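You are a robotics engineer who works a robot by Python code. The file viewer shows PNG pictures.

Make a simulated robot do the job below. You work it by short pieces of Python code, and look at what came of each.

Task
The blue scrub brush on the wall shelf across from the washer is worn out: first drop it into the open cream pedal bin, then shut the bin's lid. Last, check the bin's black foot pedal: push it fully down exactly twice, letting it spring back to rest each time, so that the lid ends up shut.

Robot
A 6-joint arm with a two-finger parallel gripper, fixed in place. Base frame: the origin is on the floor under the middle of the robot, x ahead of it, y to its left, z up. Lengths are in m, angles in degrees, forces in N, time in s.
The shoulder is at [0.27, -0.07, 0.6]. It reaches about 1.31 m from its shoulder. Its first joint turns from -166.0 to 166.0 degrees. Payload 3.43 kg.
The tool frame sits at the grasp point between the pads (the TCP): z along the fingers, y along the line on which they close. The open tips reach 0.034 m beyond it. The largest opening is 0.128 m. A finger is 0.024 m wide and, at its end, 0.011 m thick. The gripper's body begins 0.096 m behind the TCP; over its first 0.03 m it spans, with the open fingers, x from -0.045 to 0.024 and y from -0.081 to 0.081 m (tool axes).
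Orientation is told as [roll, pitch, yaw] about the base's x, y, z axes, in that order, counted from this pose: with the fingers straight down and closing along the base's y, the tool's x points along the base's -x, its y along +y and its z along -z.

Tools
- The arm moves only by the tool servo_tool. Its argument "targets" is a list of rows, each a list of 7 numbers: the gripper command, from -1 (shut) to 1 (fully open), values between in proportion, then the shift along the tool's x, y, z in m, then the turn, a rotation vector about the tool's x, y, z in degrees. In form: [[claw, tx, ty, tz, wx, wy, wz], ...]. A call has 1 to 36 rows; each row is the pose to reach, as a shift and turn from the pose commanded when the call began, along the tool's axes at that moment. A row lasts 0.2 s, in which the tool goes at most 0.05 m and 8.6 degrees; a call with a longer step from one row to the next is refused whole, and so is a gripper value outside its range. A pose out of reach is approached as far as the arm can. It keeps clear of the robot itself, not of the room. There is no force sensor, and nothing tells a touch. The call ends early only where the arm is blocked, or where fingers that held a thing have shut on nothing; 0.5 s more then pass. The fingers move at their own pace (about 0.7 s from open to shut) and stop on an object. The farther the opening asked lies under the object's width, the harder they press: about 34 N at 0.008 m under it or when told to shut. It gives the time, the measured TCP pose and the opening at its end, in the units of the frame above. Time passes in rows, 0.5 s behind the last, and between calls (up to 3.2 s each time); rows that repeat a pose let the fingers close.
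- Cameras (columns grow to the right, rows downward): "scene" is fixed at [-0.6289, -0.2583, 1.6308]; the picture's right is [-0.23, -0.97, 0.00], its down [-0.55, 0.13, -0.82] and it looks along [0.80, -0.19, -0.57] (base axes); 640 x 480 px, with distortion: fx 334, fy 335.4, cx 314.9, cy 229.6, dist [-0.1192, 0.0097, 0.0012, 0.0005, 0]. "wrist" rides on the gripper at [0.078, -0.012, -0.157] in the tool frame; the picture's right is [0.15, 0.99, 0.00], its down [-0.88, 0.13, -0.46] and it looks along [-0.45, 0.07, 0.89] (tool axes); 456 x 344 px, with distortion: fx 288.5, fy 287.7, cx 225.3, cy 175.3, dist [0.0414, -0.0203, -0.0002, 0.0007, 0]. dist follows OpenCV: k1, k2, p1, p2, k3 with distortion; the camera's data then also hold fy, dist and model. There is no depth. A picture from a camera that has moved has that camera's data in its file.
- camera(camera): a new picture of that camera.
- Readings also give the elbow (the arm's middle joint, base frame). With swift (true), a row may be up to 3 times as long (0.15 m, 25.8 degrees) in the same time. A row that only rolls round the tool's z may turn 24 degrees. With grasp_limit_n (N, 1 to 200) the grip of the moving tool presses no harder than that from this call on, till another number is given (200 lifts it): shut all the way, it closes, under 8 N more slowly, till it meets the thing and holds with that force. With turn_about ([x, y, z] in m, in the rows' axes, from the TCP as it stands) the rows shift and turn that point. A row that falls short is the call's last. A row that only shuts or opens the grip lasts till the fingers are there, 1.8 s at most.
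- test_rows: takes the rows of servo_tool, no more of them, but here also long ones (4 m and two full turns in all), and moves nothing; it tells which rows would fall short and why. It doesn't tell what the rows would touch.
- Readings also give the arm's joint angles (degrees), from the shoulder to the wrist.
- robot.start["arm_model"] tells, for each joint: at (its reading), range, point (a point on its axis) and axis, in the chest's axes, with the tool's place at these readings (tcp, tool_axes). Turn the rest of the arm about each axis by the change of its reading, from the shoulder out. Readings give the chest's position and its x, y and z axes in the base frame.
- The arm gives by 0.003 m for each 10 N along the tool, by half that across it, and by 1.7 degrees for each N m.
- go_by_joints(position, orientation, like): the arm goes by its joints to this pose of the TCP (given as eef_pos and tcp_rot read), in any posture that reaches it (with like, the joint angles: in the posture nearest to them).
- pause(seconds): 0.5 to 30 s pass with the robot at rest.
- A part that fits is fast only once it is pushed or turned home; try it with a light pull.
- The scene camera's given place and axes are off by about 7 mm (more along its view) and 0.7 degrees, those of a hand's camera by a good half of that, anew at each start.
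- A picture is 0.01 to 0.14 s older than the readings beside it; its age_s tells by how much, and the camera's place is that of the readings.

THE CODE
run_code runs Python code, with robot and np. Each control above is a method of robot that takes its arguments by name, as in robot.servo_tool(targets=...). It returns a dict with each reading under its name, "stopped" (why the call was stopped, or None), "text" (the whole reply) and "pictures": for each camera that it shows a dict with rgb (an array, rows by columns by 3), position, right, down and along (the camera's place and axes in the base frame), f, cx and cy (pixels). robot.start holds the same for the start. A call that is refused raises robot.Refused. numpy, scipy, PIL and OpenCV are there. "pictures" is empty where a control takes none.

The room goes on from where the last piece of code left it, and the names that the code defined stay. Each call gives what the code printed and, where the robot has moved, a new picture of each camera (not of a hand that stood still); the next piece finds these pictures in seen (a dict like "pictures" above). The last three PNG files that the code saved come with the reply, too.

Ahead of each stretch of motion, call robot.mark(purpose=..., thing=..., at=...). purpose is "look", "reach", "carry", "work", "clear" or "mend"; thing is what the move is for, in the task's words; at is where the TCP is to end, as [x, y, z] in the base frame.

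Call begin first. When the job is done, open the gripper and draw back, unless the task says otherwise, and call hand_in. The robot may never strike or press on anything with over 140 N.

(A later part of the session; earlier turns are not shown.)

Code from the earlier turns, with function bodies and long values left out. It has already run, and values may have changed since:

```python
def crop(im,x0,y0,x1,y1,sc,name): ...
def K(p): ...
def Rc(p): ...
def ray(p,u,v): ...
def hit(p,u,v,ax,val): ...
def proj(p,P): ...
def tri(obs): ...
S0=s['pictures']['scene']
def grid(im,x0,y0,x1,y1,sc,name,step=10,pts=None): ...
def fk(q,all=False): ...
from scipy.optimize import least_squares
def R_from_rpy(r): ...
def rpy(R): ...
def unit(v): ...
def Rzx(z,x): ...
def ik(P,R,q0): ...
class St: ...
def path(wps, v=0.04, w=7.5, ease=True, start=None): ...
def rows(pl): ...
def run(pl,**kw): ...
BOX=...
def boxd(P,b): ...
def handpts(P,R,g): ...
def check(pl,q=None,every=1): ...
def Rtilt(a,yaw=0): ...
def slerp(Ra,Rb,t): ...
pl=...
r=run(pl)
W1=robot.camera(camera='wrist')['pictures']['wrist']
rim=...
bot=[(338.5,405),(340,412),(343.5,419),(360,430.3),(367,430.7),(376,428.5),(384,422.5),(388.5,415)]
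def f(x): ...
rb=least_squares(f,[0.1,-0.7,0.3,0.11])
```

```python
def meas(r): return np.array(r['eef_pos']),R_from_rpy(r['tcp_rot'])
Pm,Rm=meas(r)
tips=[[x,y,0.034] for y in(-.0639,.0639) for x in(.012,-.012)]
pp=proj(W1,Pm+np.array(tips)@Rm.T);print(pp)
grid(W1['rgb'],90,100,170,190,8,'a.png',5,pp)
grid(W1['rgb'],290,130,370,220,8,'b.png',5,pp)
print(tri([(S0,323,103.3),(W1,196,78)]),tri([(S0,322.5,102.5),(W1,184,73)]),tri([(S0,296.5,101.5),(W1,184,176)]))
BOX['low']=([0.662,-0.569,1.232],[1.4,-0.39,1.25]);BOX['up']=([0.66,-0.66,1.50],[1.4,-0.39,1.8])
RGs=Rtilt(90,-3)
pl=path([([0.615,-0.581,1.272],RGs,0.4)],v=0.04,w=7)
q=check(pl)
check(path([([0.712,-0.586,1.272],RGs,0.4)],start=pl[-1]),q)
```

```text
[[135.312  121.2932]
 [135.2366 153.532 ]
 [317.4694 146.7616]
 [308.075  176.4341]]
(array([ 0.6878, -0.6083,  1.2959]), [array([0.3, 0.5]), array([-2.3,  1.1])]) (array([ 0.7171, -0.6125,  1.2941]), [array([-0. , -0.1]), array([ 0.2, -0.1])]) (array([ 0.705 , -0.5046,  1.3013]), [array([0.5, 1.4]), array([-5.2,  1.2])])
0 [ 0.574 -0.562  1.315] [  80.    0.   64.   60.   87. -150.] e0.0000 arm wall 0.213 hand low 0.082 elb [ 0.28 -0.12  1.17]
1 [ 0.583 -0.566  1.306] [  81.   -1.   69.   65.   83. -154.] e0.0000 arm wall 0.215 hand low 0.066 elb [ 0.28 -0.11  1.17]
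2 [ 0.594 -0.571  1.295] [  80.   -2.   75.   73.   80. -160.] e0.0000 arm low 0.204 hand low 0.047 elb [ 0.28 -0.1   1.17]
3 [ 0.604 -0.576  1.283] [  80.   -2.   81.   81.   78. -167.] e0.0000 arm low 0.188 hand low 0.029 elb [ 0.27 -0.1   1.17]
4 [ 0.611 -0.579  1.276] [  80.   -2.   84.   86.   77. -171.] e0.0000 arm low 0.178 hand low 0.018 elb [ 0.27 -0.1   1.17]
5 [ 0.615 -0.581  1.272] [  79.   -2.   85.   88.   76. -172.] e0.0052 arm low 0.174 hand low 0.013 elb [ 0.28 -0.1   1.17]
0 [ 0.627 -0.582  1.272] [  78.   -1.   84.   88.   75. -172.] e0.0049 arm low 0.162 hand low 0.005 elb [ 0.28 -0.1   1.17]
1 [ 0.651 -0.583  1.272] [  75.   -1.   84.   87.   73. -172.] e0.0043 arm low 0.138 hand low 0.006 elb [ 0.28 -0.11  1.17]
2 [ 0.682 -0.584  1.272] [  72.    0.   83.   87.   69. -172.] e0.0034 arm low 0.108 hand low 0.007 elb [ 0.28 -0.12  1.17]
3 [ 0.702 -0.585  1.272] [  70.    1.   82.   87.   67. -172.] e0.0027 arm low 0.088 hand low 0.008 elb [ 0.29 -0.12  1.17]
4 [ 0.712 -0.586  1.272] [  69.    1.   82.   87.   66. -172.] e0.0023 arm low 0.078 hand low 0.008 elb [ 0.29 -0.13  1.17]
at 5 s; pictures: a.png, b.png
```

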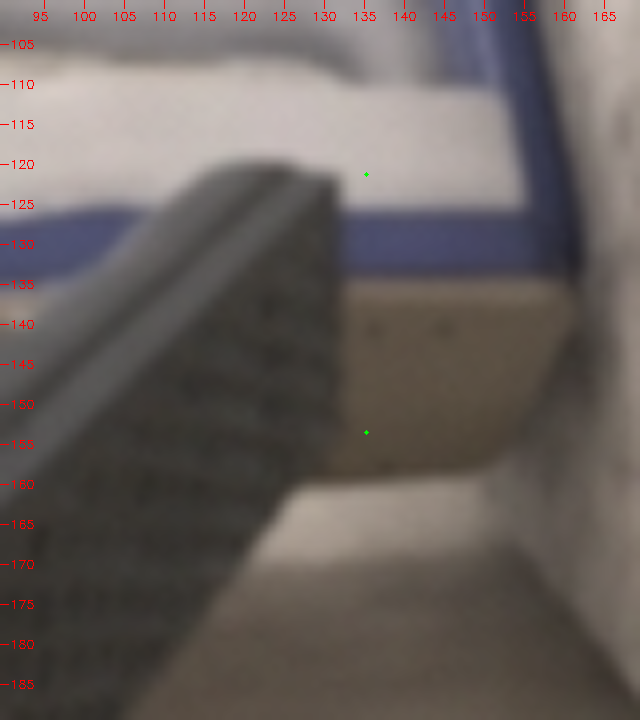

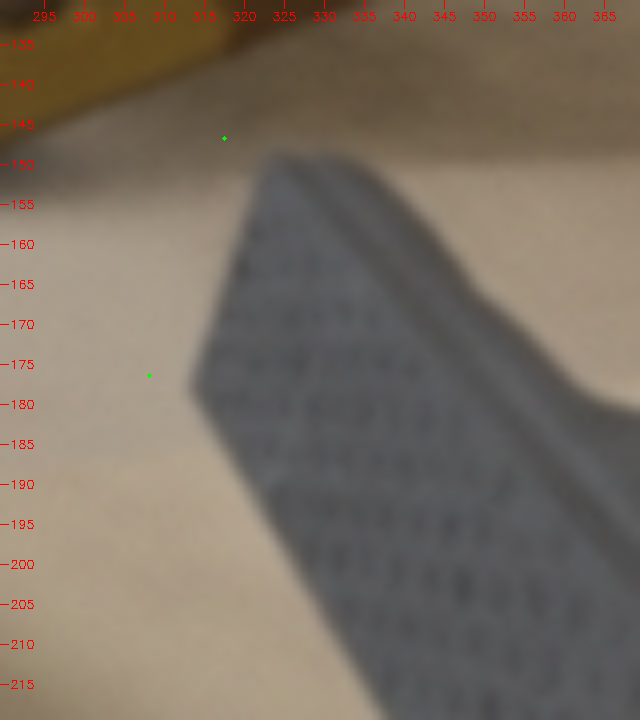

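```python
RGs=Rtilt(85,-3)
pl=path([([0.615,-0.581,1.279],RGs,0.4)],v=0.04,w=7)
q=check(pl)
check(path([([0.712,-0.586,1.273],RGs,0.4)],start=pl[-1]),q)
t=robot.test_rows(targets=rows(pl))['text'];print(t)
if 'every row is in reach' in t:
    robot.mark(purpose="reach",thing="blue scrub brush",at=[0.712,-0.586,1.273])
    r=run(pl)
    W2=robot.camera(camera='wrist')['pictures']['wrist']
    grid(W2['rgb'],130,20,330,270,4,'a.png',10)
```

```text
0 [ 0.574 -0.562  1.316] [  80.    0.   64.   59.   87. -149.] e0.0000 arm wall 0.212 hand low 0.083 elb [ 0.28 -0.12  1.17]
1 [ 0.583 -0.566  1.308] [  80.   -0.   68.   64.   84. -153.] e0.0000 arm wall 0.214 hand low 0.068 elb [ 0.28 -0.11  1.17]
2 [ 0.594 -0.571  1.299] [  80.   -1.   73.   70.   81. -158.] e0.0000 arm low 0.206 hand low 0.049 elb [ 0.28 -0.11  1.17]
3 [ 0.604 -0.576  1.289] [  80.   -1.   77.   76.   79. -163.] e0.0000 arm low 0.191 hand low 0.032 elb [ 0.28 -0.1   1.17]
4 [ 0.611 -0.579  1.282] [  79.   -1.   80.   80.   78. -167.] e0.0000 arm low 0.181 hand low 0.022 elb [ 0.28 -0.1   1.17]
5 [ 0.615 -0.581  1.279] [  79.   -1.   81.   83.   77. -169.] e0.0000 arm low 0.176 hand low 0.017 elb [ 0.28 -0.1   1.17]
0 [ 0.627 -0.582  1.278] [  78.   -1.   81.   82.   76. -169.] e0.0000 arm low 0.164 hand low 0.005 elb [ 0.28 -0.11  1.17]
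1 [ 0.651 -0.583  1.277] [  75.   -0.   80.   82.   73. -168.] e0.0000 arm low 0.140 hand low 0.004 elb [ 0.28 -0.11  1.17]
2 [ 0.682 -0.584  1.275] [  72.    1.   80.   81.   70. -168.] e0.0000 arm low 0.111 hand low 0.007 elb [ 0.29 -0.12  1.17]
3 [ 0.702 -0.585  1.274] [  70.    2.   79.   81.   68. -168.] e0.0000 arm low 0.091 hand low 0.009 elb [ 0.29 -0.13  1.17]
4 [ 0.712 -0.586  1.273] [  69.    2.   79.   80.   67. -168.] e0.0000 arm low 0.081 hand low 0.009 elb [ 0.29 -0.13  1.17]
every row is in reach
clock: 6.7
eef_pos: [0.6129, -0.5802, 1.2825]
tcp_rot: [-84.7, -0.1, 86.9]
gripper_width: 0.0891
joint angles: [79.4, -1.4, 0.0, 80.8, 82.3, 77.5, -167.9]
elbow: [0.2753, -0.101, 1.1737]
joints allow a turn about the tool's z of: [340.0, 0.0]
chest position: [0.2688, -0.0001, 0.599]
chest axes: [[1.0, 0.0, -0.0012], [0.0, 1.0, 0.0017], [0.0012, -0.0017, 1.0]]
stopped None err [-0.0021  0.0008  0.0035] [ 0.1158  0.2943 -0.0997]
at 7 s; pictures: scene, wrist, a.png
```

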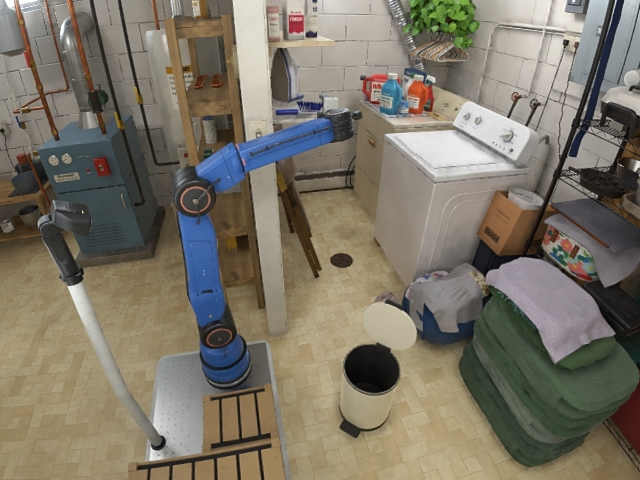

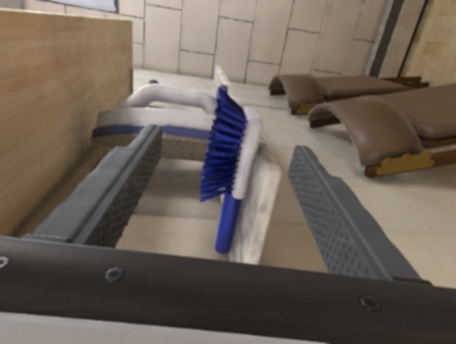

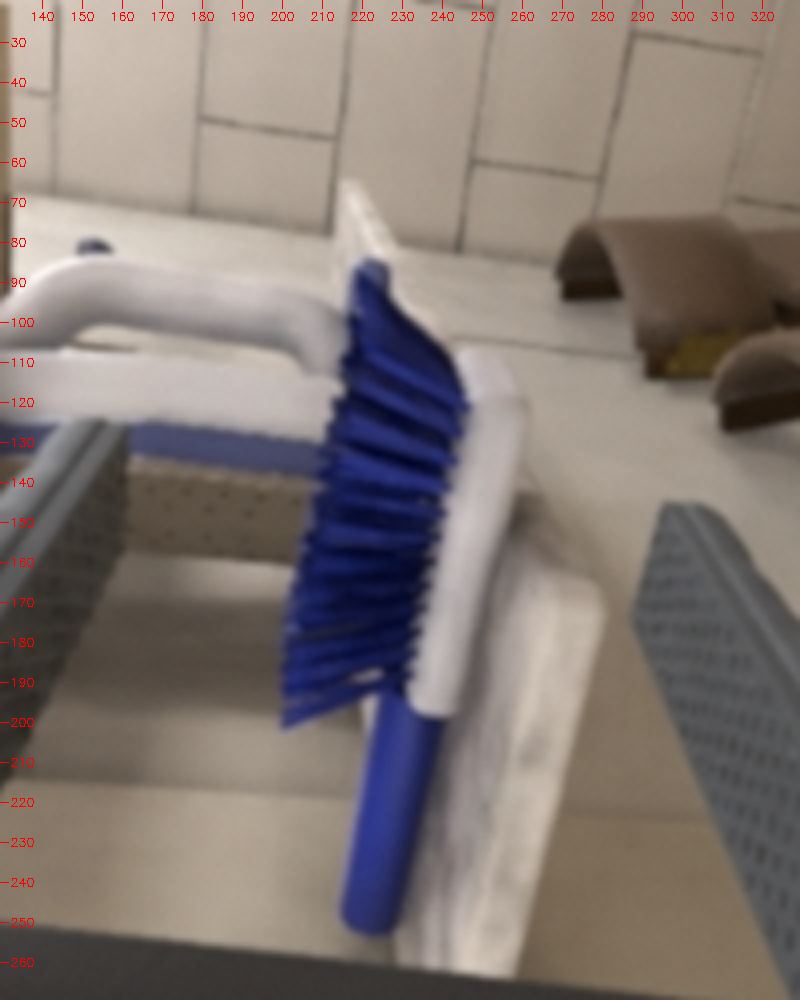

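```python
for n,a,b,c in [('shelf corner bot',(313.3,121.3),(255,132),(281,168)),('shelf corner top',(313.3,117.3),(245,128.5),(265,163)),('handle end',(275.3,112),(198,223),(221,250)),('tip near bot',(318.5,114),(229.5,98),(262,122)),('neck near',(299,112),(213.5,169),(237,198.5)),('farend',None,(118,69),(216,64))]:
    print(n,tri([(W1,*b),(W2,*c)]))
    if a: print('     ',tri([(S0,*a),(W1,*b),(W2,*c)]))
print(hit(W2,255,107,0,0.735),hit(W2,217,88,0,0.72),hit(W2,200,201,0,0.70), hit(W2,262,140,2,1.235))
```

```text
shelf corner bot (array([ 0.6879, -0.5572,  1.2196]), [array([-0.2, -0.4]), array([0.2, 0.6])])
      (array([ 0.672 , -0.5627,  1.2296]), [array([-0.1,  0.7]), array([ 1. , -2.2]), array([-4.7,  0.9])])
shelf corner top (array([ 0.6828, -0.5625,  1.2368]), [array([-0.2, -0.4]), array([0.2, 0.6])])
      (array([ 0.6751, -0.5648,  1.243 ]), [array([0.2, 1.1]), array([-1.1, -1. ]), array([-4.4,  0.8])])
handle end (array([ 0.7578, -0.4082,  1.2491]), [array([0.5, 0.7]), array([-0.3, -0.9])])
      (array([ 0.742 , -0.4201,  1.2568]), [array([-0.1,  1.1]), array([ 0.5, -0.6]), array([-4.1, -0.7])])
tip near bot (array([ 0.722 , -0.5895,  1.2363]), [array([-0.1, -0.2]), array([0.1, 0.2])])
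      (array([ 0.7051, -0.5926,  1.246 ]), [array([-0.1,  1.2]), array([ 0.1, -1.7]), array([-5.7,  0.2])])
neck near (array([ 0.7302, -0.5006,  1.2457]), [array([0.1, 0.2]), array([-0.1, -0.3])])
      (array([ 0.7079, -0.5117,  1.2573]), [array([-0.2,  1.6]), array([ 0.3, -1.9]), array([-6.7, -0.1])])
farend (array([ 1.472 , -0.5943,  1.2298]), [array([-0.1, -0.3]), array([0.1, 0.3])])
[ 0.735  -0.6006  1.2428] [ 0.72   -0.6156  1.2834] [ 0.7    -0.5107  1.288 ] [ 0.7144 -0.5742  1.235 ]
at 7 s; pictures: none, as the robot has not moved
```

```python
robot.mark(purpose="reach",thing="blue scrub brush",at=[0.718,-0.584,1.267])
pl=path([([0.718,-0.584,1.267],RGs,0.15)],v=0.025,w=7)
r=run(pl)
W3=robot.camera(camera='wrist')['pictures']['wrist'];S3=robot.camera(camera='scene')['pictures']['scene']
grid(W3['rgb'],130,70,330,280,4,'a.png',10)
grid(S3['rgb'],265,75,345,135,12,'b.png',5)
```

```text
clock: 8.4
eef_pos: [0.7181, -0.5833, 1.2685]
tcp_rot: [-84.8, -0.2, 86.8]
gripper_width: 0.0733
joint angles: [68.4, 1.7, 0.0, 79.0, 80.3, 66.7, -167.5]
elbow: [0.2941, -0.1259, 1.1716]
joints allow a turn about the tool's z of: [340.0, 0.0]
chest position: [0.2689, -0.0002, 0.5989]
chest axes: [[1.0, 0.0, -0.0013], [0.0, 1.0, 0.0018], [0.0013, -0.0018, 1.0]]
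stopped None err [0.0001 0.0007 0.0015] [ 0.2105  0.1889 -0.1997]
at 8 s; pictures: scene, wrist, a.png, b.png
```

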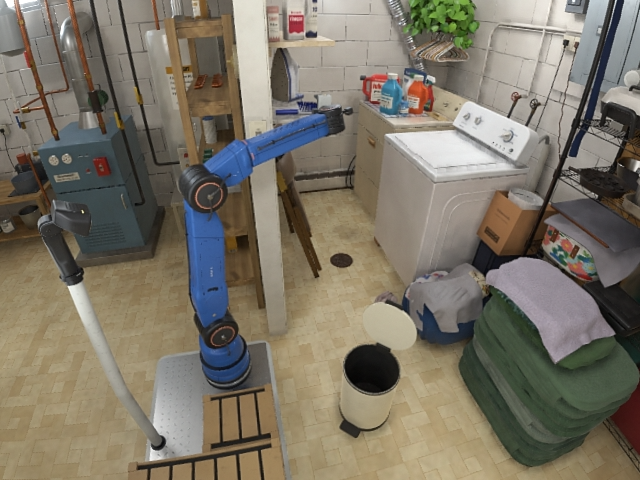

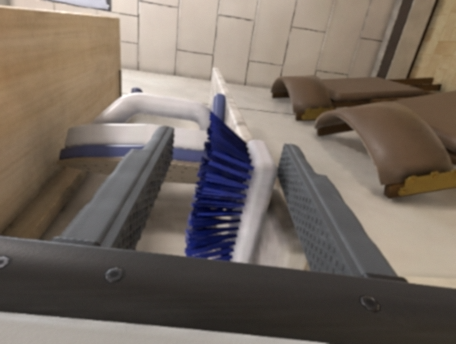

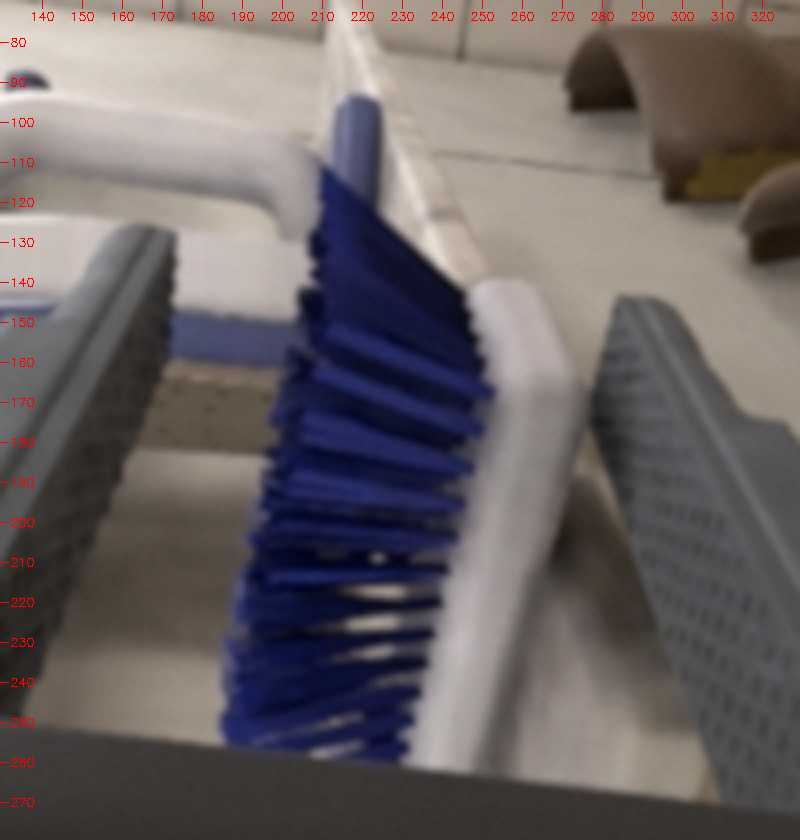

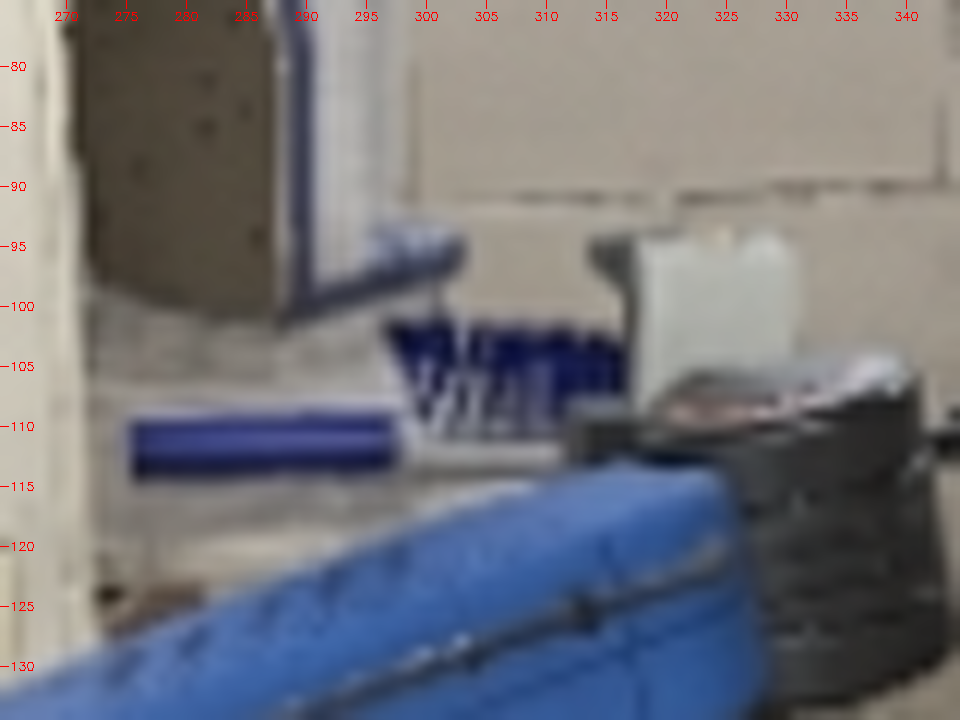

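```python
Pm,Rm=meas(r)
for n,b,c,d in [('tip near bot',(229.5,98),(262,122),(276,168)),('tip near top',(218,97.5),(246.5,120),(253,167)),('far bot',(216,87),(255,107),(262,140)),('bristle far',(183.5,72.5),(219,86),(210.5,111))]:
    X,e=tri([(W1,*b),(W2,*c),(W3,*d)]);print(n,X,e,Rm.T@(X-Pm))
    X,e=tri([(W2,*c),(W3,*d)]);print('   ',X,e,Rm.T@(X-Pm))
print(hit(W3,278,178,2,1.228),hit(W3,250,138,2,1.228))
```

```text
tip near bot [ 0.7191 -0.5897  1.2379] [array([ 0. , -0.1]), array([-0.8,  0.5]), array([ 1.2, -0.6])] [0.0064 0.0304 0.0041]
    [ 0.7171 -0.5904  1.2385] [array([-0.9,  0.3]), array([ 1.4, -0.4])] [0.0072 0.0299 0.0021]
tip near top [ 0.7175 -0.5899  1.2531] [array([ 0.3, -0.1]), array([-0.7,  0.9]), array([ 0.6, -1.2])] [0.0067 0.0153 0.0012]
    [ 0.7099 -0.5924  1.2547] [array([-0.7,  0.1]), array([ 1.1, -0.1])] [ 0.0095  0.0144 -0.0064]
far bot [ 0.7463 -0.5986  1.2418] [array([0.2, 0.4]), array([-1.5, -0.1]), array([ 2.1, -0.5])] [0.0138 0.0239 0.0313]
    [ 0.7503 -0.5974  1.2407] [array([-1.4,  0.3]), array([ 2.1, -0.4])] [0.0124 0.0246 0.0354]
bristle far [ 0.7573 -0.6122  1.2792] [array([ 0.2, -0.1]), array([-0.9,  0.7]), array([ 1., -1.])] [ 0.0266 -0.0144  0.0396]
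    [ 0.7363 -0.6157  1.2808] [array([-0.5, -0.2]), array([0.9, 0.3])] [ 0.0313 -0.0142  0.0188]
[ 0.7403 -0.5734  1.228 ] [ 0.8498 -0.5688  1.228 ]
at 8 s; pictures: none, as the robot has not moved
```

```python
Pg=np.array([0.724,-0.584,1.2645])
robot.mark(purpose="reach",thing="blue scrub brush",at=list(Pg))
r=run([(Pg,RGs,-0.1)]+[(Pg,RGs,-1)]*2,grasp_limit_n=30)
W4=robot.camera(camera='wrist')['pictures']['wrist'];S4=robot.camera(camera='scene')['pictures']['scene']
grid(W4['rgb'],130,70,330,280,4,'a.png',10)
grid(S4['rgb'],265,75,345,135,12,'b.png',5)
```

```text
clock: 9.9
eef_pos: [0.7238, -0.5835, 1.2657]
tcp_rot: [-85.0, -0.1, 86.9]
gripper_width: 0.0405
joint angles: [67.9, 1.8, 0.0, 79.3, 80.6, 66.1, -167.9]
elbow: [0.2939, -0.1272, 1.1705]
joints allow a turn about the tool's z of: [340.0, 0.0]
chest position: [0.2689, -0.0002, 0.5989]
chest axes: [[1.0, 0.0, -0.0013], [0.0, 1.0, 0.0019], [0.0013, -0.0019, 1.0]]
stopped None err [-0.0002  0.0005  0.0012] [ 0.0999 -0.0053 -0.1   ]
at 10 s; pictures: scene, wrist, a.png, b.png
```

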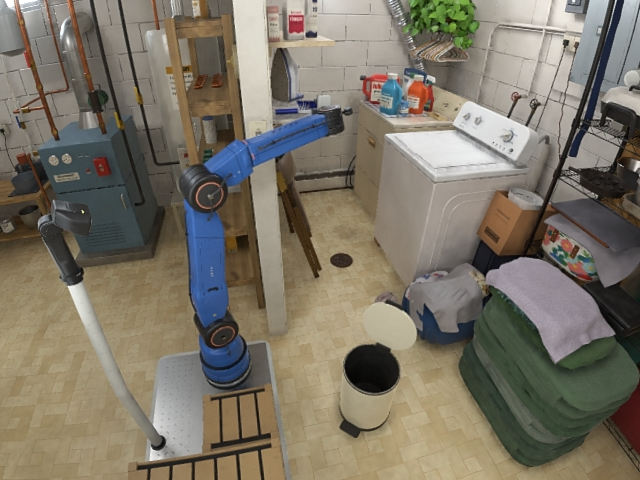

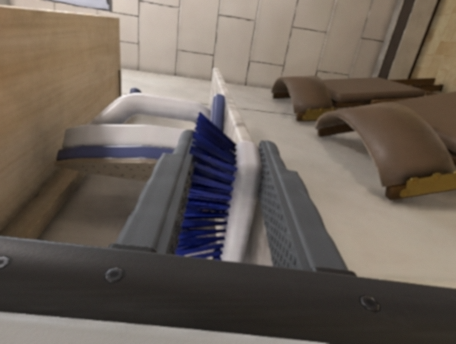

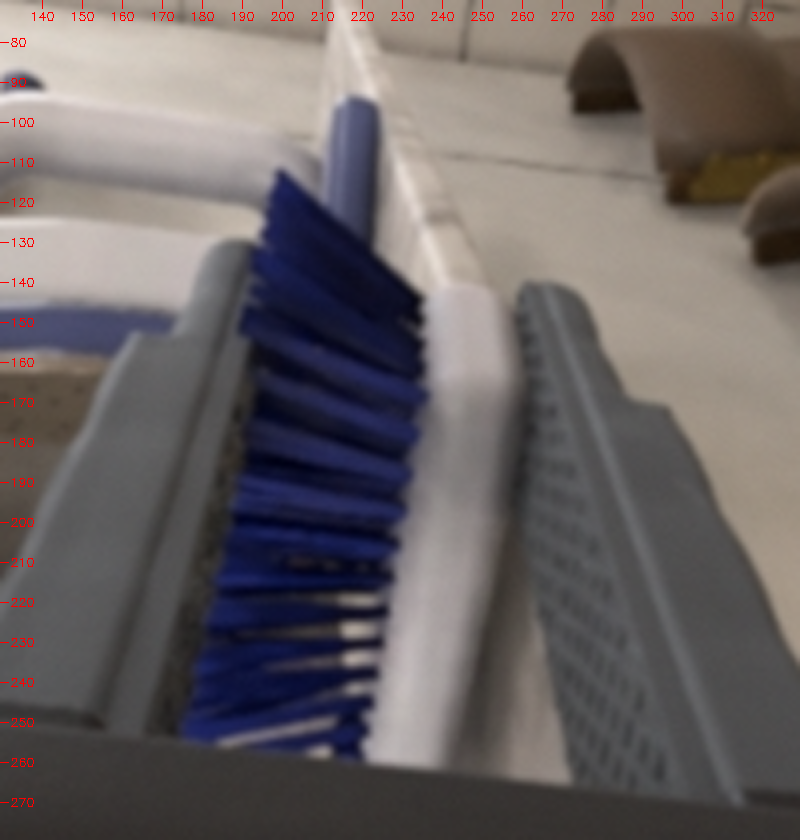

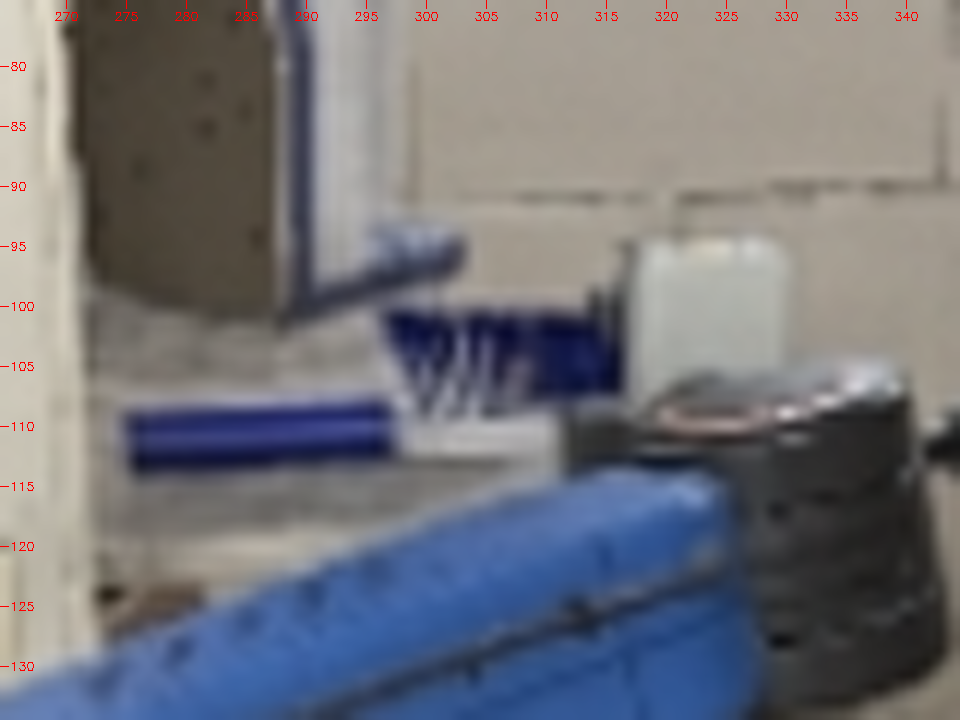

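```python
C=np.array([0.112,-0.686,0]);Hb=0.338;Rb=0.123;Z=np.array([0,0,1.])
bd=unit([0.69,-0.724,0]);hd=np.cross(Z,bd)
lidpts=[(362.5,316),(364,310),(370,304),(379,301.5),(408,314),(414,322),(416.7,332),(414.5,342),(408,348),(400,349.7),(370,335),(365,327)]
def f(x):
    th=np.radians(x[0]);Hh=C+bd*x[1]+Z*(Hb+0.008);u_=-bd*np.cos(th)+Z*np.sin(th);n=np.cross(u_,hd);c=Hh+u_*x[1]+hd*x[3]
    out=[]
    for u,v in lidpts:
        o,d=ray(S0,u,v);X=o+d*((c-o)@n)/(d@n);out.append(np.linalg.norm(X-c)-x[2])
    return out
rl=least_squares(f,[100,0.128,0.123,0]);print(rl.x,rl.fun)
def Rside(psi,t):
    # fingers down with yaw psi, then tilted by t so that tool x rises
    x=np.array([-np.cos(np.radians(psi)),-np.sin(np.radians(psi)),0]);t=np.radians(t)
    return Rzx(-Z*np.cos(t)+x*np.sin(t),x*np.cos(t)+Z*np.sin(t))
for psi in (60,45,30,15,0):
  for t in (25,40,55):
    R=Rside(psi,t);P=C+Z*0.35+0.045*unit(R[:,0]*[1,1,0])-0.02*bd
    print(psi,t,ik(P,R,[100,30,0,120,-60,30,-90]),ik(P+Z*0.2,R,[100,30,0,120,-60,30,-90])[0].round(0))
```

```text
[95.7556  0.1276  0.1261 -0.0017] [ 0.0003  0.0009  0.0002  0.0001  0.      0.0004 -0.0014 -0.0008  0.0012  0.0012 -0.0007 -0.0014]
60 25 (array([ 104.4839,   36.8927,    0.    ,  125.9959, -137.3615,    9.5924,  -28.1066]), np.float64(3.701490050707035e-16)) [ 104.   18.    0.  123.  -24.   16. -143.]
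60 40 (array([ 102.829 ,   38.8249,    0.    ,  132.368 , -158.8272,   31.6731,   -4.9186]), np.float64(5.57055981318817e-16)) [ 103.   18.    0.  130. -121.   13.  -45.]
60 55 (array([ 101.2365,   43.7655,    0.    ,  136.5294, -161.3068,   55.2778,    0.127 ]), np.float64(8.600509172405686e-15)) [ 101.   20.    0.  137. -151.   33.  -13.]
45 25 (array([ 103.0179,   37.1669,    0.    ,  125.168 , -106.5919,   13.4965,  -43.4509]), np.float64(3.456212854543779e-16)) [ 103.   19.    0.  122.  -37.   22. -116.]
45 40 (array([  99.8249,   39.2241,    0.    ,  130.6979, -135.9984,   32.1982,  -10.8839]), np.float64(6.422546738459252e-16)) [100.  19.   0. 129. -94.  22. -57.]
45 55 (array([  96.8435,   44.0234,    0.    ,  134.1203, -141.0159,   53.5445,   -1.4132]), np.float64(9.415358261561229e-16)) [  97.   21.    0.  134. -124.   38.  -25.]
30 25 (array([101.8099,  37.6143,   0.    , 123.8382, -86.1721,  18.3939, -48.6498]), np.float64(3.7118036353213336e-16)) [102.  20.   0. 120. -41.  29. -97.]
30 40 (array([  97.4893,   39.9026,    0.    ,  128.0499, -113.5988,   33.8088,  -17.2949]), np.float64(1.1604854832445704e-12)) [ 97.  20.   0. 126. -79.  31. -58.]
30 55 (array([  93.6244,   44.5756,    0.    ,  130.3525, -120.4631,   52.3002,   -5.3257]), np.float64(9.601846771275943e-14)) [  94.   23.    0.  131. -102.   44.  -32.]
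15 25 (array([100.9476,  38.2072,   0.    , 122.1098, -70.9689,  23.6929, -48.8681]), np.float64(5.760570762559551e-13)) [101.  21.   0. 119. -40.  36. -84.]
15 40 (array([ 95.9757,  40.8423,   0.    , 124.6641, -92.969 ,  36.9316, -22.8684]), np.float64(5.050320375480407e-16)) [ 96.  22.   0. 123. -67.  41. -56.]
15 55 (array([  91.7358,   45.4868,    0.    ,  125.6078, -100.4225,   52.8932,  -10.7011]), np.float64(5.642678769143876e-16)) [ 92.  25.   0. 126. -85.  52. -36.]
0 25 (array([100.476 ,  38.9078,   0.    , 120.1116, -58.6947,  29.0931, -46.364 ]), np.float64(7.758520823334513e-13)) [100.  22.   0. 117. -38.  43. -72.]
0 40 (array([ 95.3057,  41.996 ,   0.    , 120.8117, -75.1576,  41.4521, -26.3816]), np.float64(4.192102290381687e-16)) [ 95.  24.   0. 119. -57.  50. -52.]
0 55 (array([ 91.0964,  46.7409,   0.    , 120.2796, -82.1073,  55.7647, -15.7513]), np.float64(2.766991282123524e-16)) [ 91.  28.   0. 121. -71.  60. -37.]
at 10 s; pictures: none, as the robot has not moved
```

```python
RD=Rside(28,40)
Pdrop=C+Z*0.35+0.045*unit(RD[:,0]*[1,1,0])-0.015*bd
Pab=Pdrop+Z*0.26-0.045*bd+0.02*hd
print(Pdrop,Pab)
pl=path([([0.718,-0.598,1.29],RGs,-1),([0.57,-0.66,1.28],slerp(RGs,RD,0.12),-1),([0.28,-0.68,0.97],slerp(RGs,RD,0.58),-1),(Pab,RD,-1)],v=0.046,w=8)
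print(len(pl));check(pl)
for P,R,g in pl[:12]:
    E=P+R@[-0.17,0.012,0.035];print(E,boxd(E,BOX['wall']),boxd(E,BOX['low']))
print(robot.test_rows(targets=rows(pl))['text'])
```

```text
[ 0.0619 -0.6963  0.35  ] [ 0.0454 -0.6499  0.61  ]
25
0 [ 0.722 -0.591  1.281] [  68.    3.   76.   80.   67. -166.] e0.0000 arm low 0.075 hand low 0.019 elb [ 0.3  -0.14  1.17]
1 [ 0.7   -0.614  1.289] [  71.    5.   73.   79.   69. -164.] e0.0000 arm low 0.102 hand low 0.041 elb [ 0.3  -0.16  1.17]
2 [ 0.659 -0.634  1.287] [  75.    5.   71.   76.   72. -162.] e0.0000 arm low 0.143 hand low 0.058 elb [ 0.29 -0.16  1.17]
3 [ 0.616 -0.649  1.284] [  79.    5.   70.   73.   75. -160.] e0.0000 arm low 0.184 hand low 0.076 elb [ 0.29 -0.16  1.17]
4 [ 0.572 -0.66   1.28 ] [  83.    4.   69.   69.   78. -157.] e0.0000 arm low 0.223 hand low 0.104 elb [ 0.28 -0.16  1.17]
5 [ 0.528 -0.665  1.267] [  86.    3.   69.   64.   79. -156.] e0.0000 arm low 0.256 hand low 0.135 elb [ 0.28 -0.15  1.17]
6 [ 0.49  -0.669  1.242] [  89.    2.   71.   59.   80. -156.] e0.0000 arm low 0.280 hand low 0.168 elb [ 0.27 -0.14  1.17]
7 [ 0.457 -0.672  1.211] [  91.    1.   74.   54.   79. -156.] e0.0000 arm low 0.298 hand low 0.201 elb [ 0.27 -0.12  1.17]
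8 [ 0.427 -0.674  1.177] [  92.   -1.   78.   48.   77. -156.] e0.0000 arm low 0.312 hand low 0.238 elb [ 0.27 -0.11  1.17]
9 [ 0.399 -0.676  1.14 ] [  94.   -2.   82.   43.   74. -157.] e0.0000 arm wall 0.322 hand low 0.258 elb [ 0.27 -0.1   1.17]
10 [ 0.373 -0.678  1.103] [  94.   -3.   86.   39.   71. -156.] e0.0000 arm wall 0.324 hand low 0.271 elb [ 0.27 -0.09  1.17]
11 [ 0.347 -0.679  1.065] [  95.   -4.   90.   34.   67. -156.] e0.0000 arm wall 0.326 hand low 0.289 elb [ 0.27 -0.08  1.17]
12 [ 0.322 -0.679  1.028] [  96.   -4.   94.   29.   64. -155.] e0.0000 arm wall 0.328 hand low 0.312 elb [ 0.27 -0.07  1.17]
13 [ 0.295 -0.68   0.99 ] [  96.   -5.   98.   24.   59. -154.] e0.0000 arm wall 0.330 hand low 0.338 elb [ 0.27 -0.07  1.17]
14 [ 0.268 -0.68   0.954] [  97.   -5.  101.   19.   55. -153.] e0.0000 arm wall 0.331 hand low 0.359 elb [ 0.27 -0.07  1.17]
15 [ 0.24  -0.679  0.917] [  97.   -5.  105.   14.   51. -150.] e0.0000 arm wall 0.333 hand low 0.383 elb [ 0.27 -0.07  1.17]
16 [ 0.213 -0.678  0.88 ] [  98.   -4.  109.    8.   46. -146.] e0.0000 arm wall 0.334 hand wall 0.404 elb [ 0.27 -0.07  1.17]
17 [ 0.187 -0.676  0.843] [  98.   -4.  112.    1.   42. -141.] e0.0000 arm wall 0.335 hand wall 0.416 elb [ 0.27 -0.08  1.17]
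18 [ 0.162 -0.673  0.805] [  98.   -2.  115.   -8.   38. -134.] e0.0000 arm wall 0.336 hand wall 0.428 elb [ 0.27 -0.09  1.17]
19 [ 0.137 -0.669  0.767] [  99.   -1.  119.  -18.   34. -124.] e0.0000 arm wall 0.336 hand wall 0.441 elb [ 0.26 -0.11  1.17]
20 [ 0.113 -0.665  0.728] [  99.    2.  122.  -30.   31. -112.] e0.0000 arm wall 0.337 hand wall 0.455 elb [ 0.26 -0.13  1.17]
21 [ 0.09  -0.661  0.689] [ 99.   5. 124. -44.  30. -98.] e0.0000 arm wall 0.337 hand wall 0.469 elb [ 0.26 -0.16  1.17]
22 [ 0.067 -0.655  0.65 ] [ 99.   8. 126. -58.  31. -83.] e0.0000 arm wall 0.338 hand wall 0.484 elb [ 0.25 -0.19  1.16]
23 [ 0.053 -0.652  0.623] [ 99.  11. 128. -66.  32. -73.] e0.0000 arm wall 0.338 hand wall 0.494 elb [ 0.25 -0.22  1.15]
24 [ 0.045 -0.65   0.61 ] [ 99.  12. 128. -70.  33. -69.] e0.0000 arm wall 0.338 hand wall 0.498 elb [ 0.24 -0.23  1.15]
[ 0.7644 -0.4233  1.2661] 0.031256291364903044 0.016108078470016496
[ 0.744  -0.4461  1.2743] 0.05414536883985477 0.024310468619666903
[ 0.7092 -0.4682  1.2715] 0.07624922435100223 0.021535807420641317
[ 0.6733 -0.4861  1.2673] 0.09409216436957213 0.017321445497335608
[ 0.6367 -0.4996  1.2609] 0.10760862499822588 0.02755037398507507
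[ 0.602  -0.5088  1.2443] 0.12133343733714426 0.05997225691427588
[ 0.5726 -0.5177  1.2154] 0.14035884773564256 0.09091707427413362
[ 0.5472 -0.5263  1.1798] 0.16046025559999585 0.126157518209806
[ 0.5241 -0.5344  1.1403] 0.1805326036564723 0.16562720017774274
[ 0.5022 -0.5422  1.0985] 0.20052058937482917 0.20825321366612
[ 0.4806 -0.5497  1.0552] 0.22065732041945352 0.25329783507192166
[ 0.4587 -0.5567  1.011 ] 0.2412755665079974 0.30027827344751046
every row is in reach
at 10 s; pictures: scene, wrist
```

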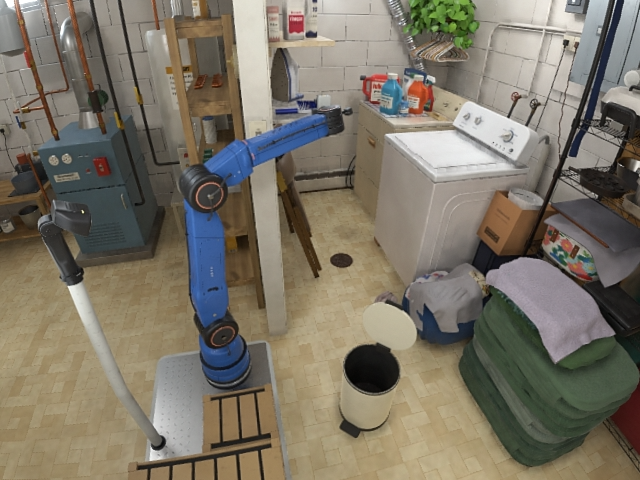

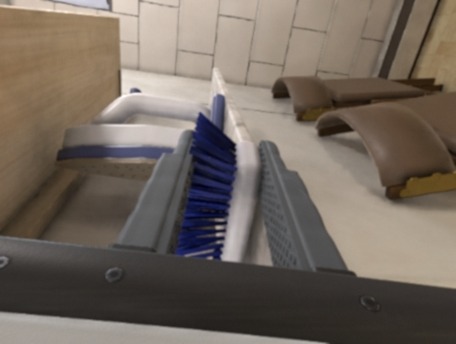

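```python
pl=path([([0.718,-0.598,1.294],RGs,-1),([0.57,-0.66,1.286],slerp(RGs,RD,0.12),-1),([0.28,-0.68,0.97],slerp(RGs,RD,0.58),-1),(Pab,RD,-1)],v=0.046,w=8)
robot.mark(purpose="carry",thing="blue scrub brush",at=list(Pdrop))
r=run(pl)
W5=robot.camera(camera='wrist')['pictures']['wrist'];S5=robot.camera(camera='scene')['pictures']['scene']
ang=np.linspace(0,2*np.pi,40)
def circ(c,a,b,r): return c+r*(np.outer(np.cos(ang),a)+np.outer(np.sin(ang),b))
grid(W5['rgb'],0,0,456,344,3,'a.png',20,proj(W5,circ(C+Z*Hb,bd,hd,Rb)))
grid(S5['rgb'],300,220,450,450,4,'b.png',10)
```

```text
clock: 15.7
eef_pos: [0.0448, -0.6482, 0.6132]
tcp_rot: [-0.2, 39.8, 27.9]
gripper_width: 0.0402
joint angles: [99.5, 11.7, 0.0, 128.2, -68.8, 32.9, -69.7]
elbow: [0.2443, -0.2275, 1.1506]
joints allow a turn about the tool's z of: [240.0, -100.0]
chest position: [0.2687, -0.0004, 0.599]
chest axes: [[1.0, 0.0, -0.001], [0.0, 1.0, 0.0022], [0.001, -0.0022, 1.0]]
stopped None err [-0.0006  0.0017  0.0032] [-0.0418 -0.2486  0.0283]
at 16 s; pictures: scene, wrist, a.png, b.png
```

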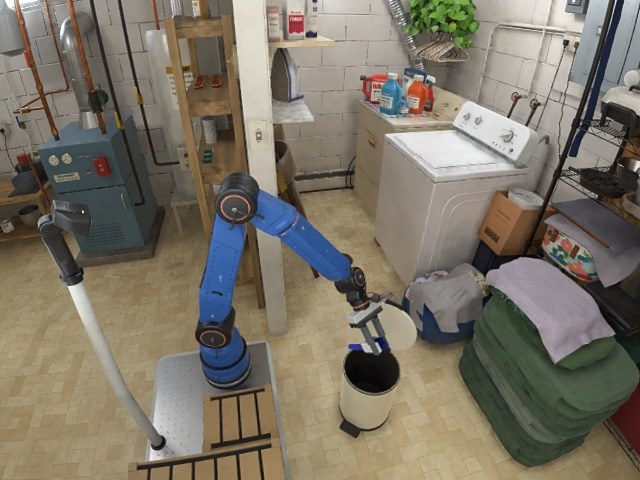

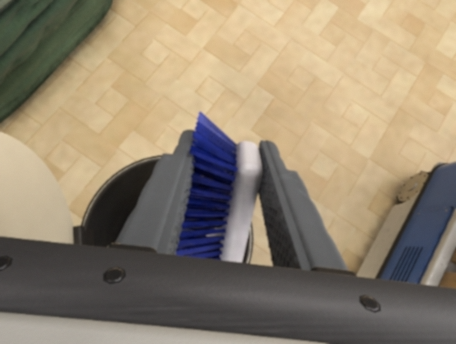

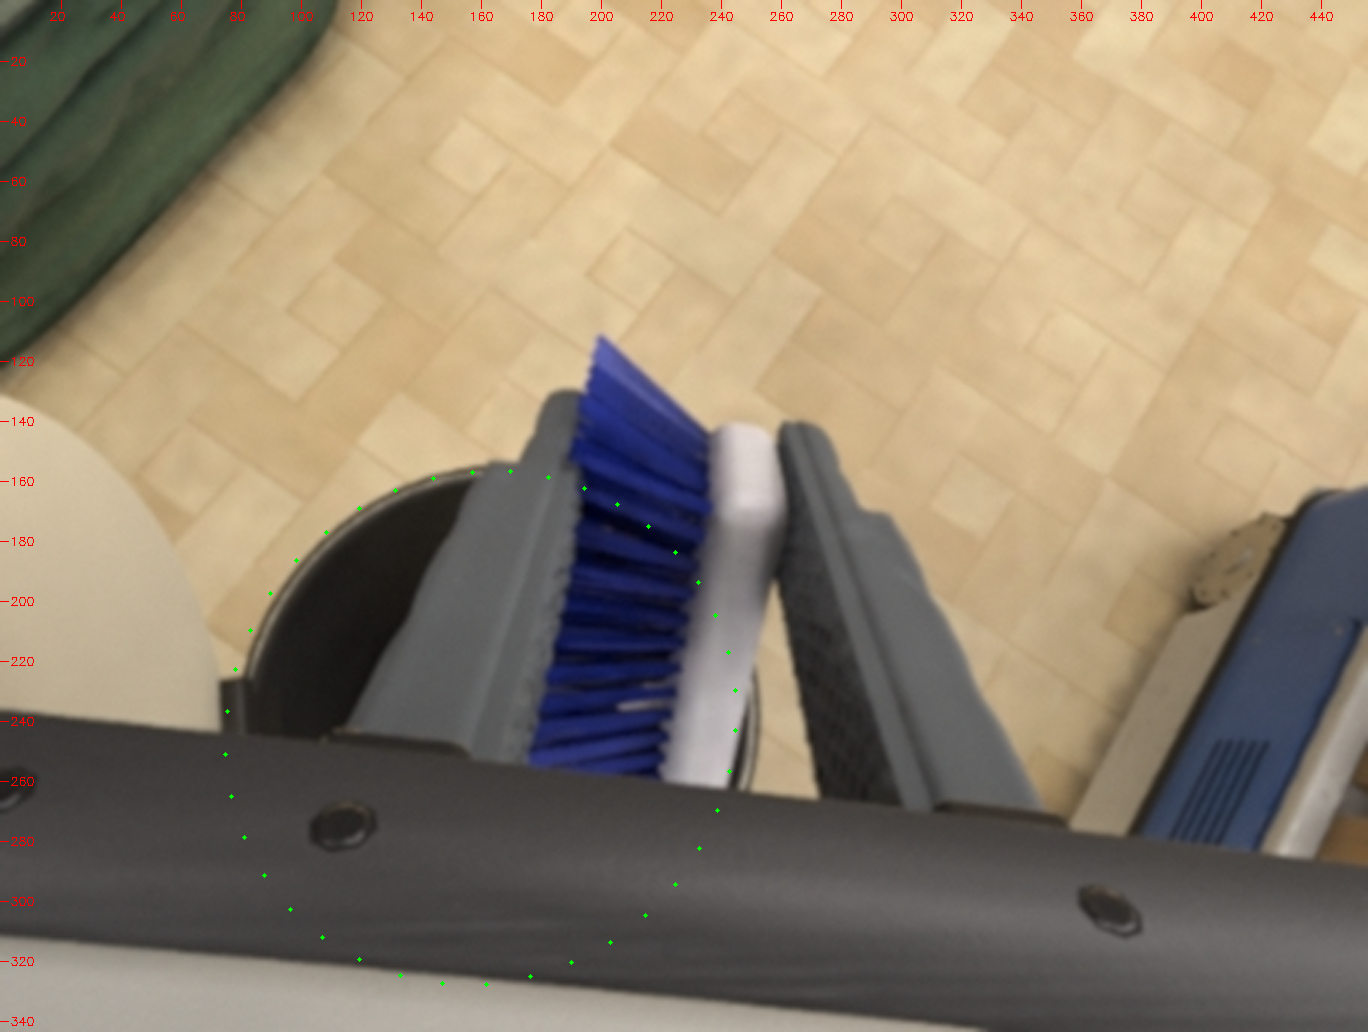

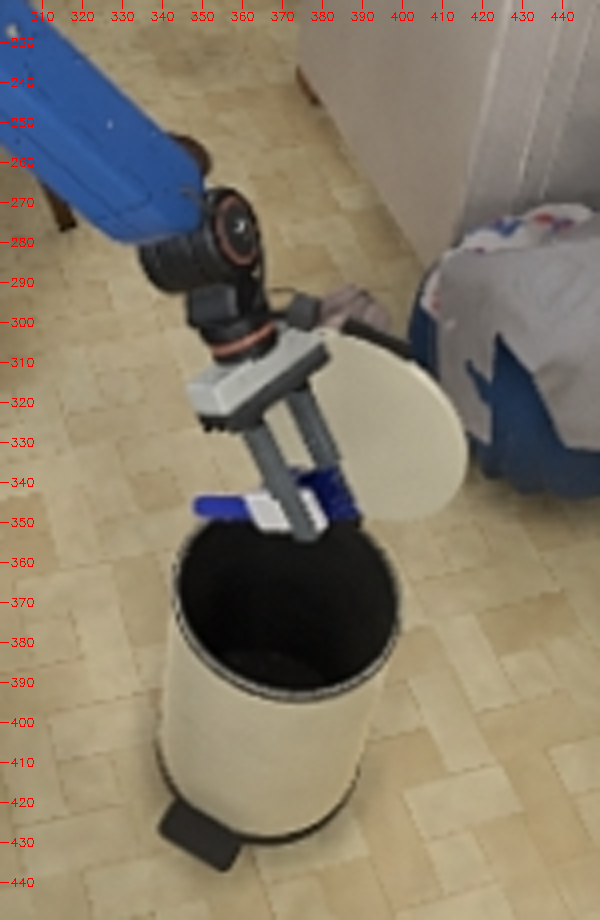

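```python
rimW=[(81.5,222),(86,208),(95,193),(108,178),(125,165.5),(143,158),(162,153.7),(251.5,228),(252.5,242),(250,260)]
for Hh in (0.33,0.338,0.345):
    rr=least_squares(lambda x:[np.linalg.norm(hit(W5,u,v,2,Hh)[:2]-x[:2])-x[2] for u,v in rimW],[.11,-.68,.12]);print(Hh,rr.x,abs(rr.fun).max())
print(hit(W5,73,226,2,0.35),hit(W5,82,226,2,0.35))
print('base',[hit(W5,*p,2,z) for p,z in (((436,164),.25),((376,276),.25),((397,203),.06),((357,274),.06),((398,188),.03))])
C=np.array([0.104,-0.679,0])
Pdrop=C+Z*0.345+0.045*unit(RD[:,0]*[1,1,0])-0.012*bd
for nm,p in dict(end=[-0.17,0.012,0.045],tip=[0.03,-0.02,0.03],f1=[0,-.05,.034],f2=[0,.05,.034],b1=[-.045,-.1,-.096],b2=[-.045,.1,-.096],b3=[-.045,-.1,-.16],cam=[.1,-.04,-.157]).items():
    E=Pdrop+RD@p-C;print(nm,'r %.3f b %.3f h %.3f z %.3f'%(np.hypot(*E[:2]),E@bd,E@hd,E[2]))
Pm,Rm=meas(r);print(proj(S5,[Pm+Rm@[-0.17,0.012,0.045],Pm+Rm@[0,0.026,0.034]]))
```

```text
0.33 [ 0.1067 -0.6805  0.129 ] 0.0008398775775670109
0.338 [ 0.1063 -0.6798  0.1267] 0.0008250387589171515
0.345 [ 0.106  -0.6791  0.1247] 0.0008120547951000201
[ 0.1694 -0.7953  0.35  ] [ 0.1626 -0.7854  0.35  ]
base [array([-0.3073, -0.3321,  0.25  ]), array([-0.0443, -0.3355,  0.25  ]), array([-0.2861, -0.264 ,  0.06  ]), array([-0.0673, -0.269 ,  0.06  ]), array([-0.341, -0.265,  0.03 ])]
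end r 0.058 b -0.008 h 0.057 z 0.201
tip r 0.091 b -0.016 h -0.089 z 0.341
f1 r 0.080 b 0.018 h -0.078 z 0.319
f2 r 0.093 b -0.078 h -0.051 z 0.319
b1 r 0.101 b 0.098 h 0.022 z 0.390
b2 r 0.121 b -0.095 h 0.076 z 0.390
b3 r 0.126 b 0.109 h 0.062 z 0.439
cam r 0.037 b 0.021 h -0.031 z 0.530
[[350.9766 351.1243]
 [375.1648 355.4854]]
at 16 s; pictures: none, as the robot has not moved
```

```python
Pdrop=Pdrop+0.012*hd
robot.mark(purpose="carry",thing="blue scrub brush",at=list(Pdrop))
pl=path([(Pdrop+Z*0.13-0.005*bd,RD,-1),(Pdrop,RD,-1)],v=0.042)
check(pl,every=3)
r=run(pl)
W6=r['pictures'].get('wrist');S6=r['pictures'].get('scene')
print(r['pictures'].keys())
if r['stopped'] is None and r['gripper_width']>0.035:
    robot.mark(purpose="clear",thing="blue scrub brush",at=list(Pdrop))
    r=run([(Pdrop,RD,0.2)],grasp_limit_n=200)
W7=robot.camera(camera='wrist')['pictures']['wrist'];S7=robot.camera(camera='scene')['pictures']['scene']
grid(W7['rgb'],0,0,456,344,3,'a.png',20)
grid(S7['rgb'],300,260,450,450,5,'b.png',10)
```

```text
0 [ 0.048 -0.654  0.596] [ 99.  14. 128. -72.  33. -66.] e0.0000 arm wall 0.337 hand wall 0.498 elb [ 0.24 -0.25  1.15]
3 [ 0.06  -0.678  0.495] [ 97.  24. 129. -89.  32. -44.] e0.0000 arm wall 0.333 hand wall 0.498 elb [ 0.24 -0.35  1.1 ]
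6 [ 0.064 -0.683  0.382] [  97.   36.  129. -107.   34.  -22.] e0.0000 arm wall 0.331 hand wall 0.497 elb [ 0.23 -0.44  1.04]
8 [ 0.065 -0.683  0.345] [  97.   40.  129. -112.   35.  -16.] e0.0000 arm wall 0.332 hand wall 0.497 elb [ 0.22 -0.47  1.01]
clock: 18.7
eef_pos: [0.0632, -0.6827, 0.3453]
tcp_rot: [-0.1, 39.8, 27.9]
gripper_width: 0.0402
joint angles: [96.9, 39.8, 0.0, 129.2, -112.2, 34.5, -15.8]
elbow: [0.2205, -0.4679, 1.0112]
joints allow a turn about the tool's z of: [190.0, -150.0]
chest position: [0.27, -0.0012, 0.5986]
chest axes: [[1.0, 0.0, -0.0009], [0.0, 1.0, 0.0031], [0.0009, -0.0031, 1.0]]
stopped None err [-0.0015  0.0005  0.0003] [ 0.026  -0.2126 -0.0359]
dict_keys([])
clock: 19.5
eef_pos: [0.0633, -0.6826, 0.3457]
tcp_rot: [0.1, 39.9, 28.1]
gripper_width: 0.0762
joint angles: [96.8, 39.7, 0.0, 129.2, -112.0, 34.6, -16.0]
elbow: [0.2238, -0.4663, 1.0136]
joints allow a turn about the tool's z of: [190.0, -150.0]
chest position: [0.27, -0.0011, 0.5986]
chest axes: [[1.0, 0.0, -0.001], [0.0, 1.0, 0.003], [0.001, -0.003, 1.0]]
stopped None err [-0.0014  0.0006  0.0007] [ 0.1147 -0.0522  0.0358]
at 20 s; pictures: scene, wrist, a.png, b.png
```

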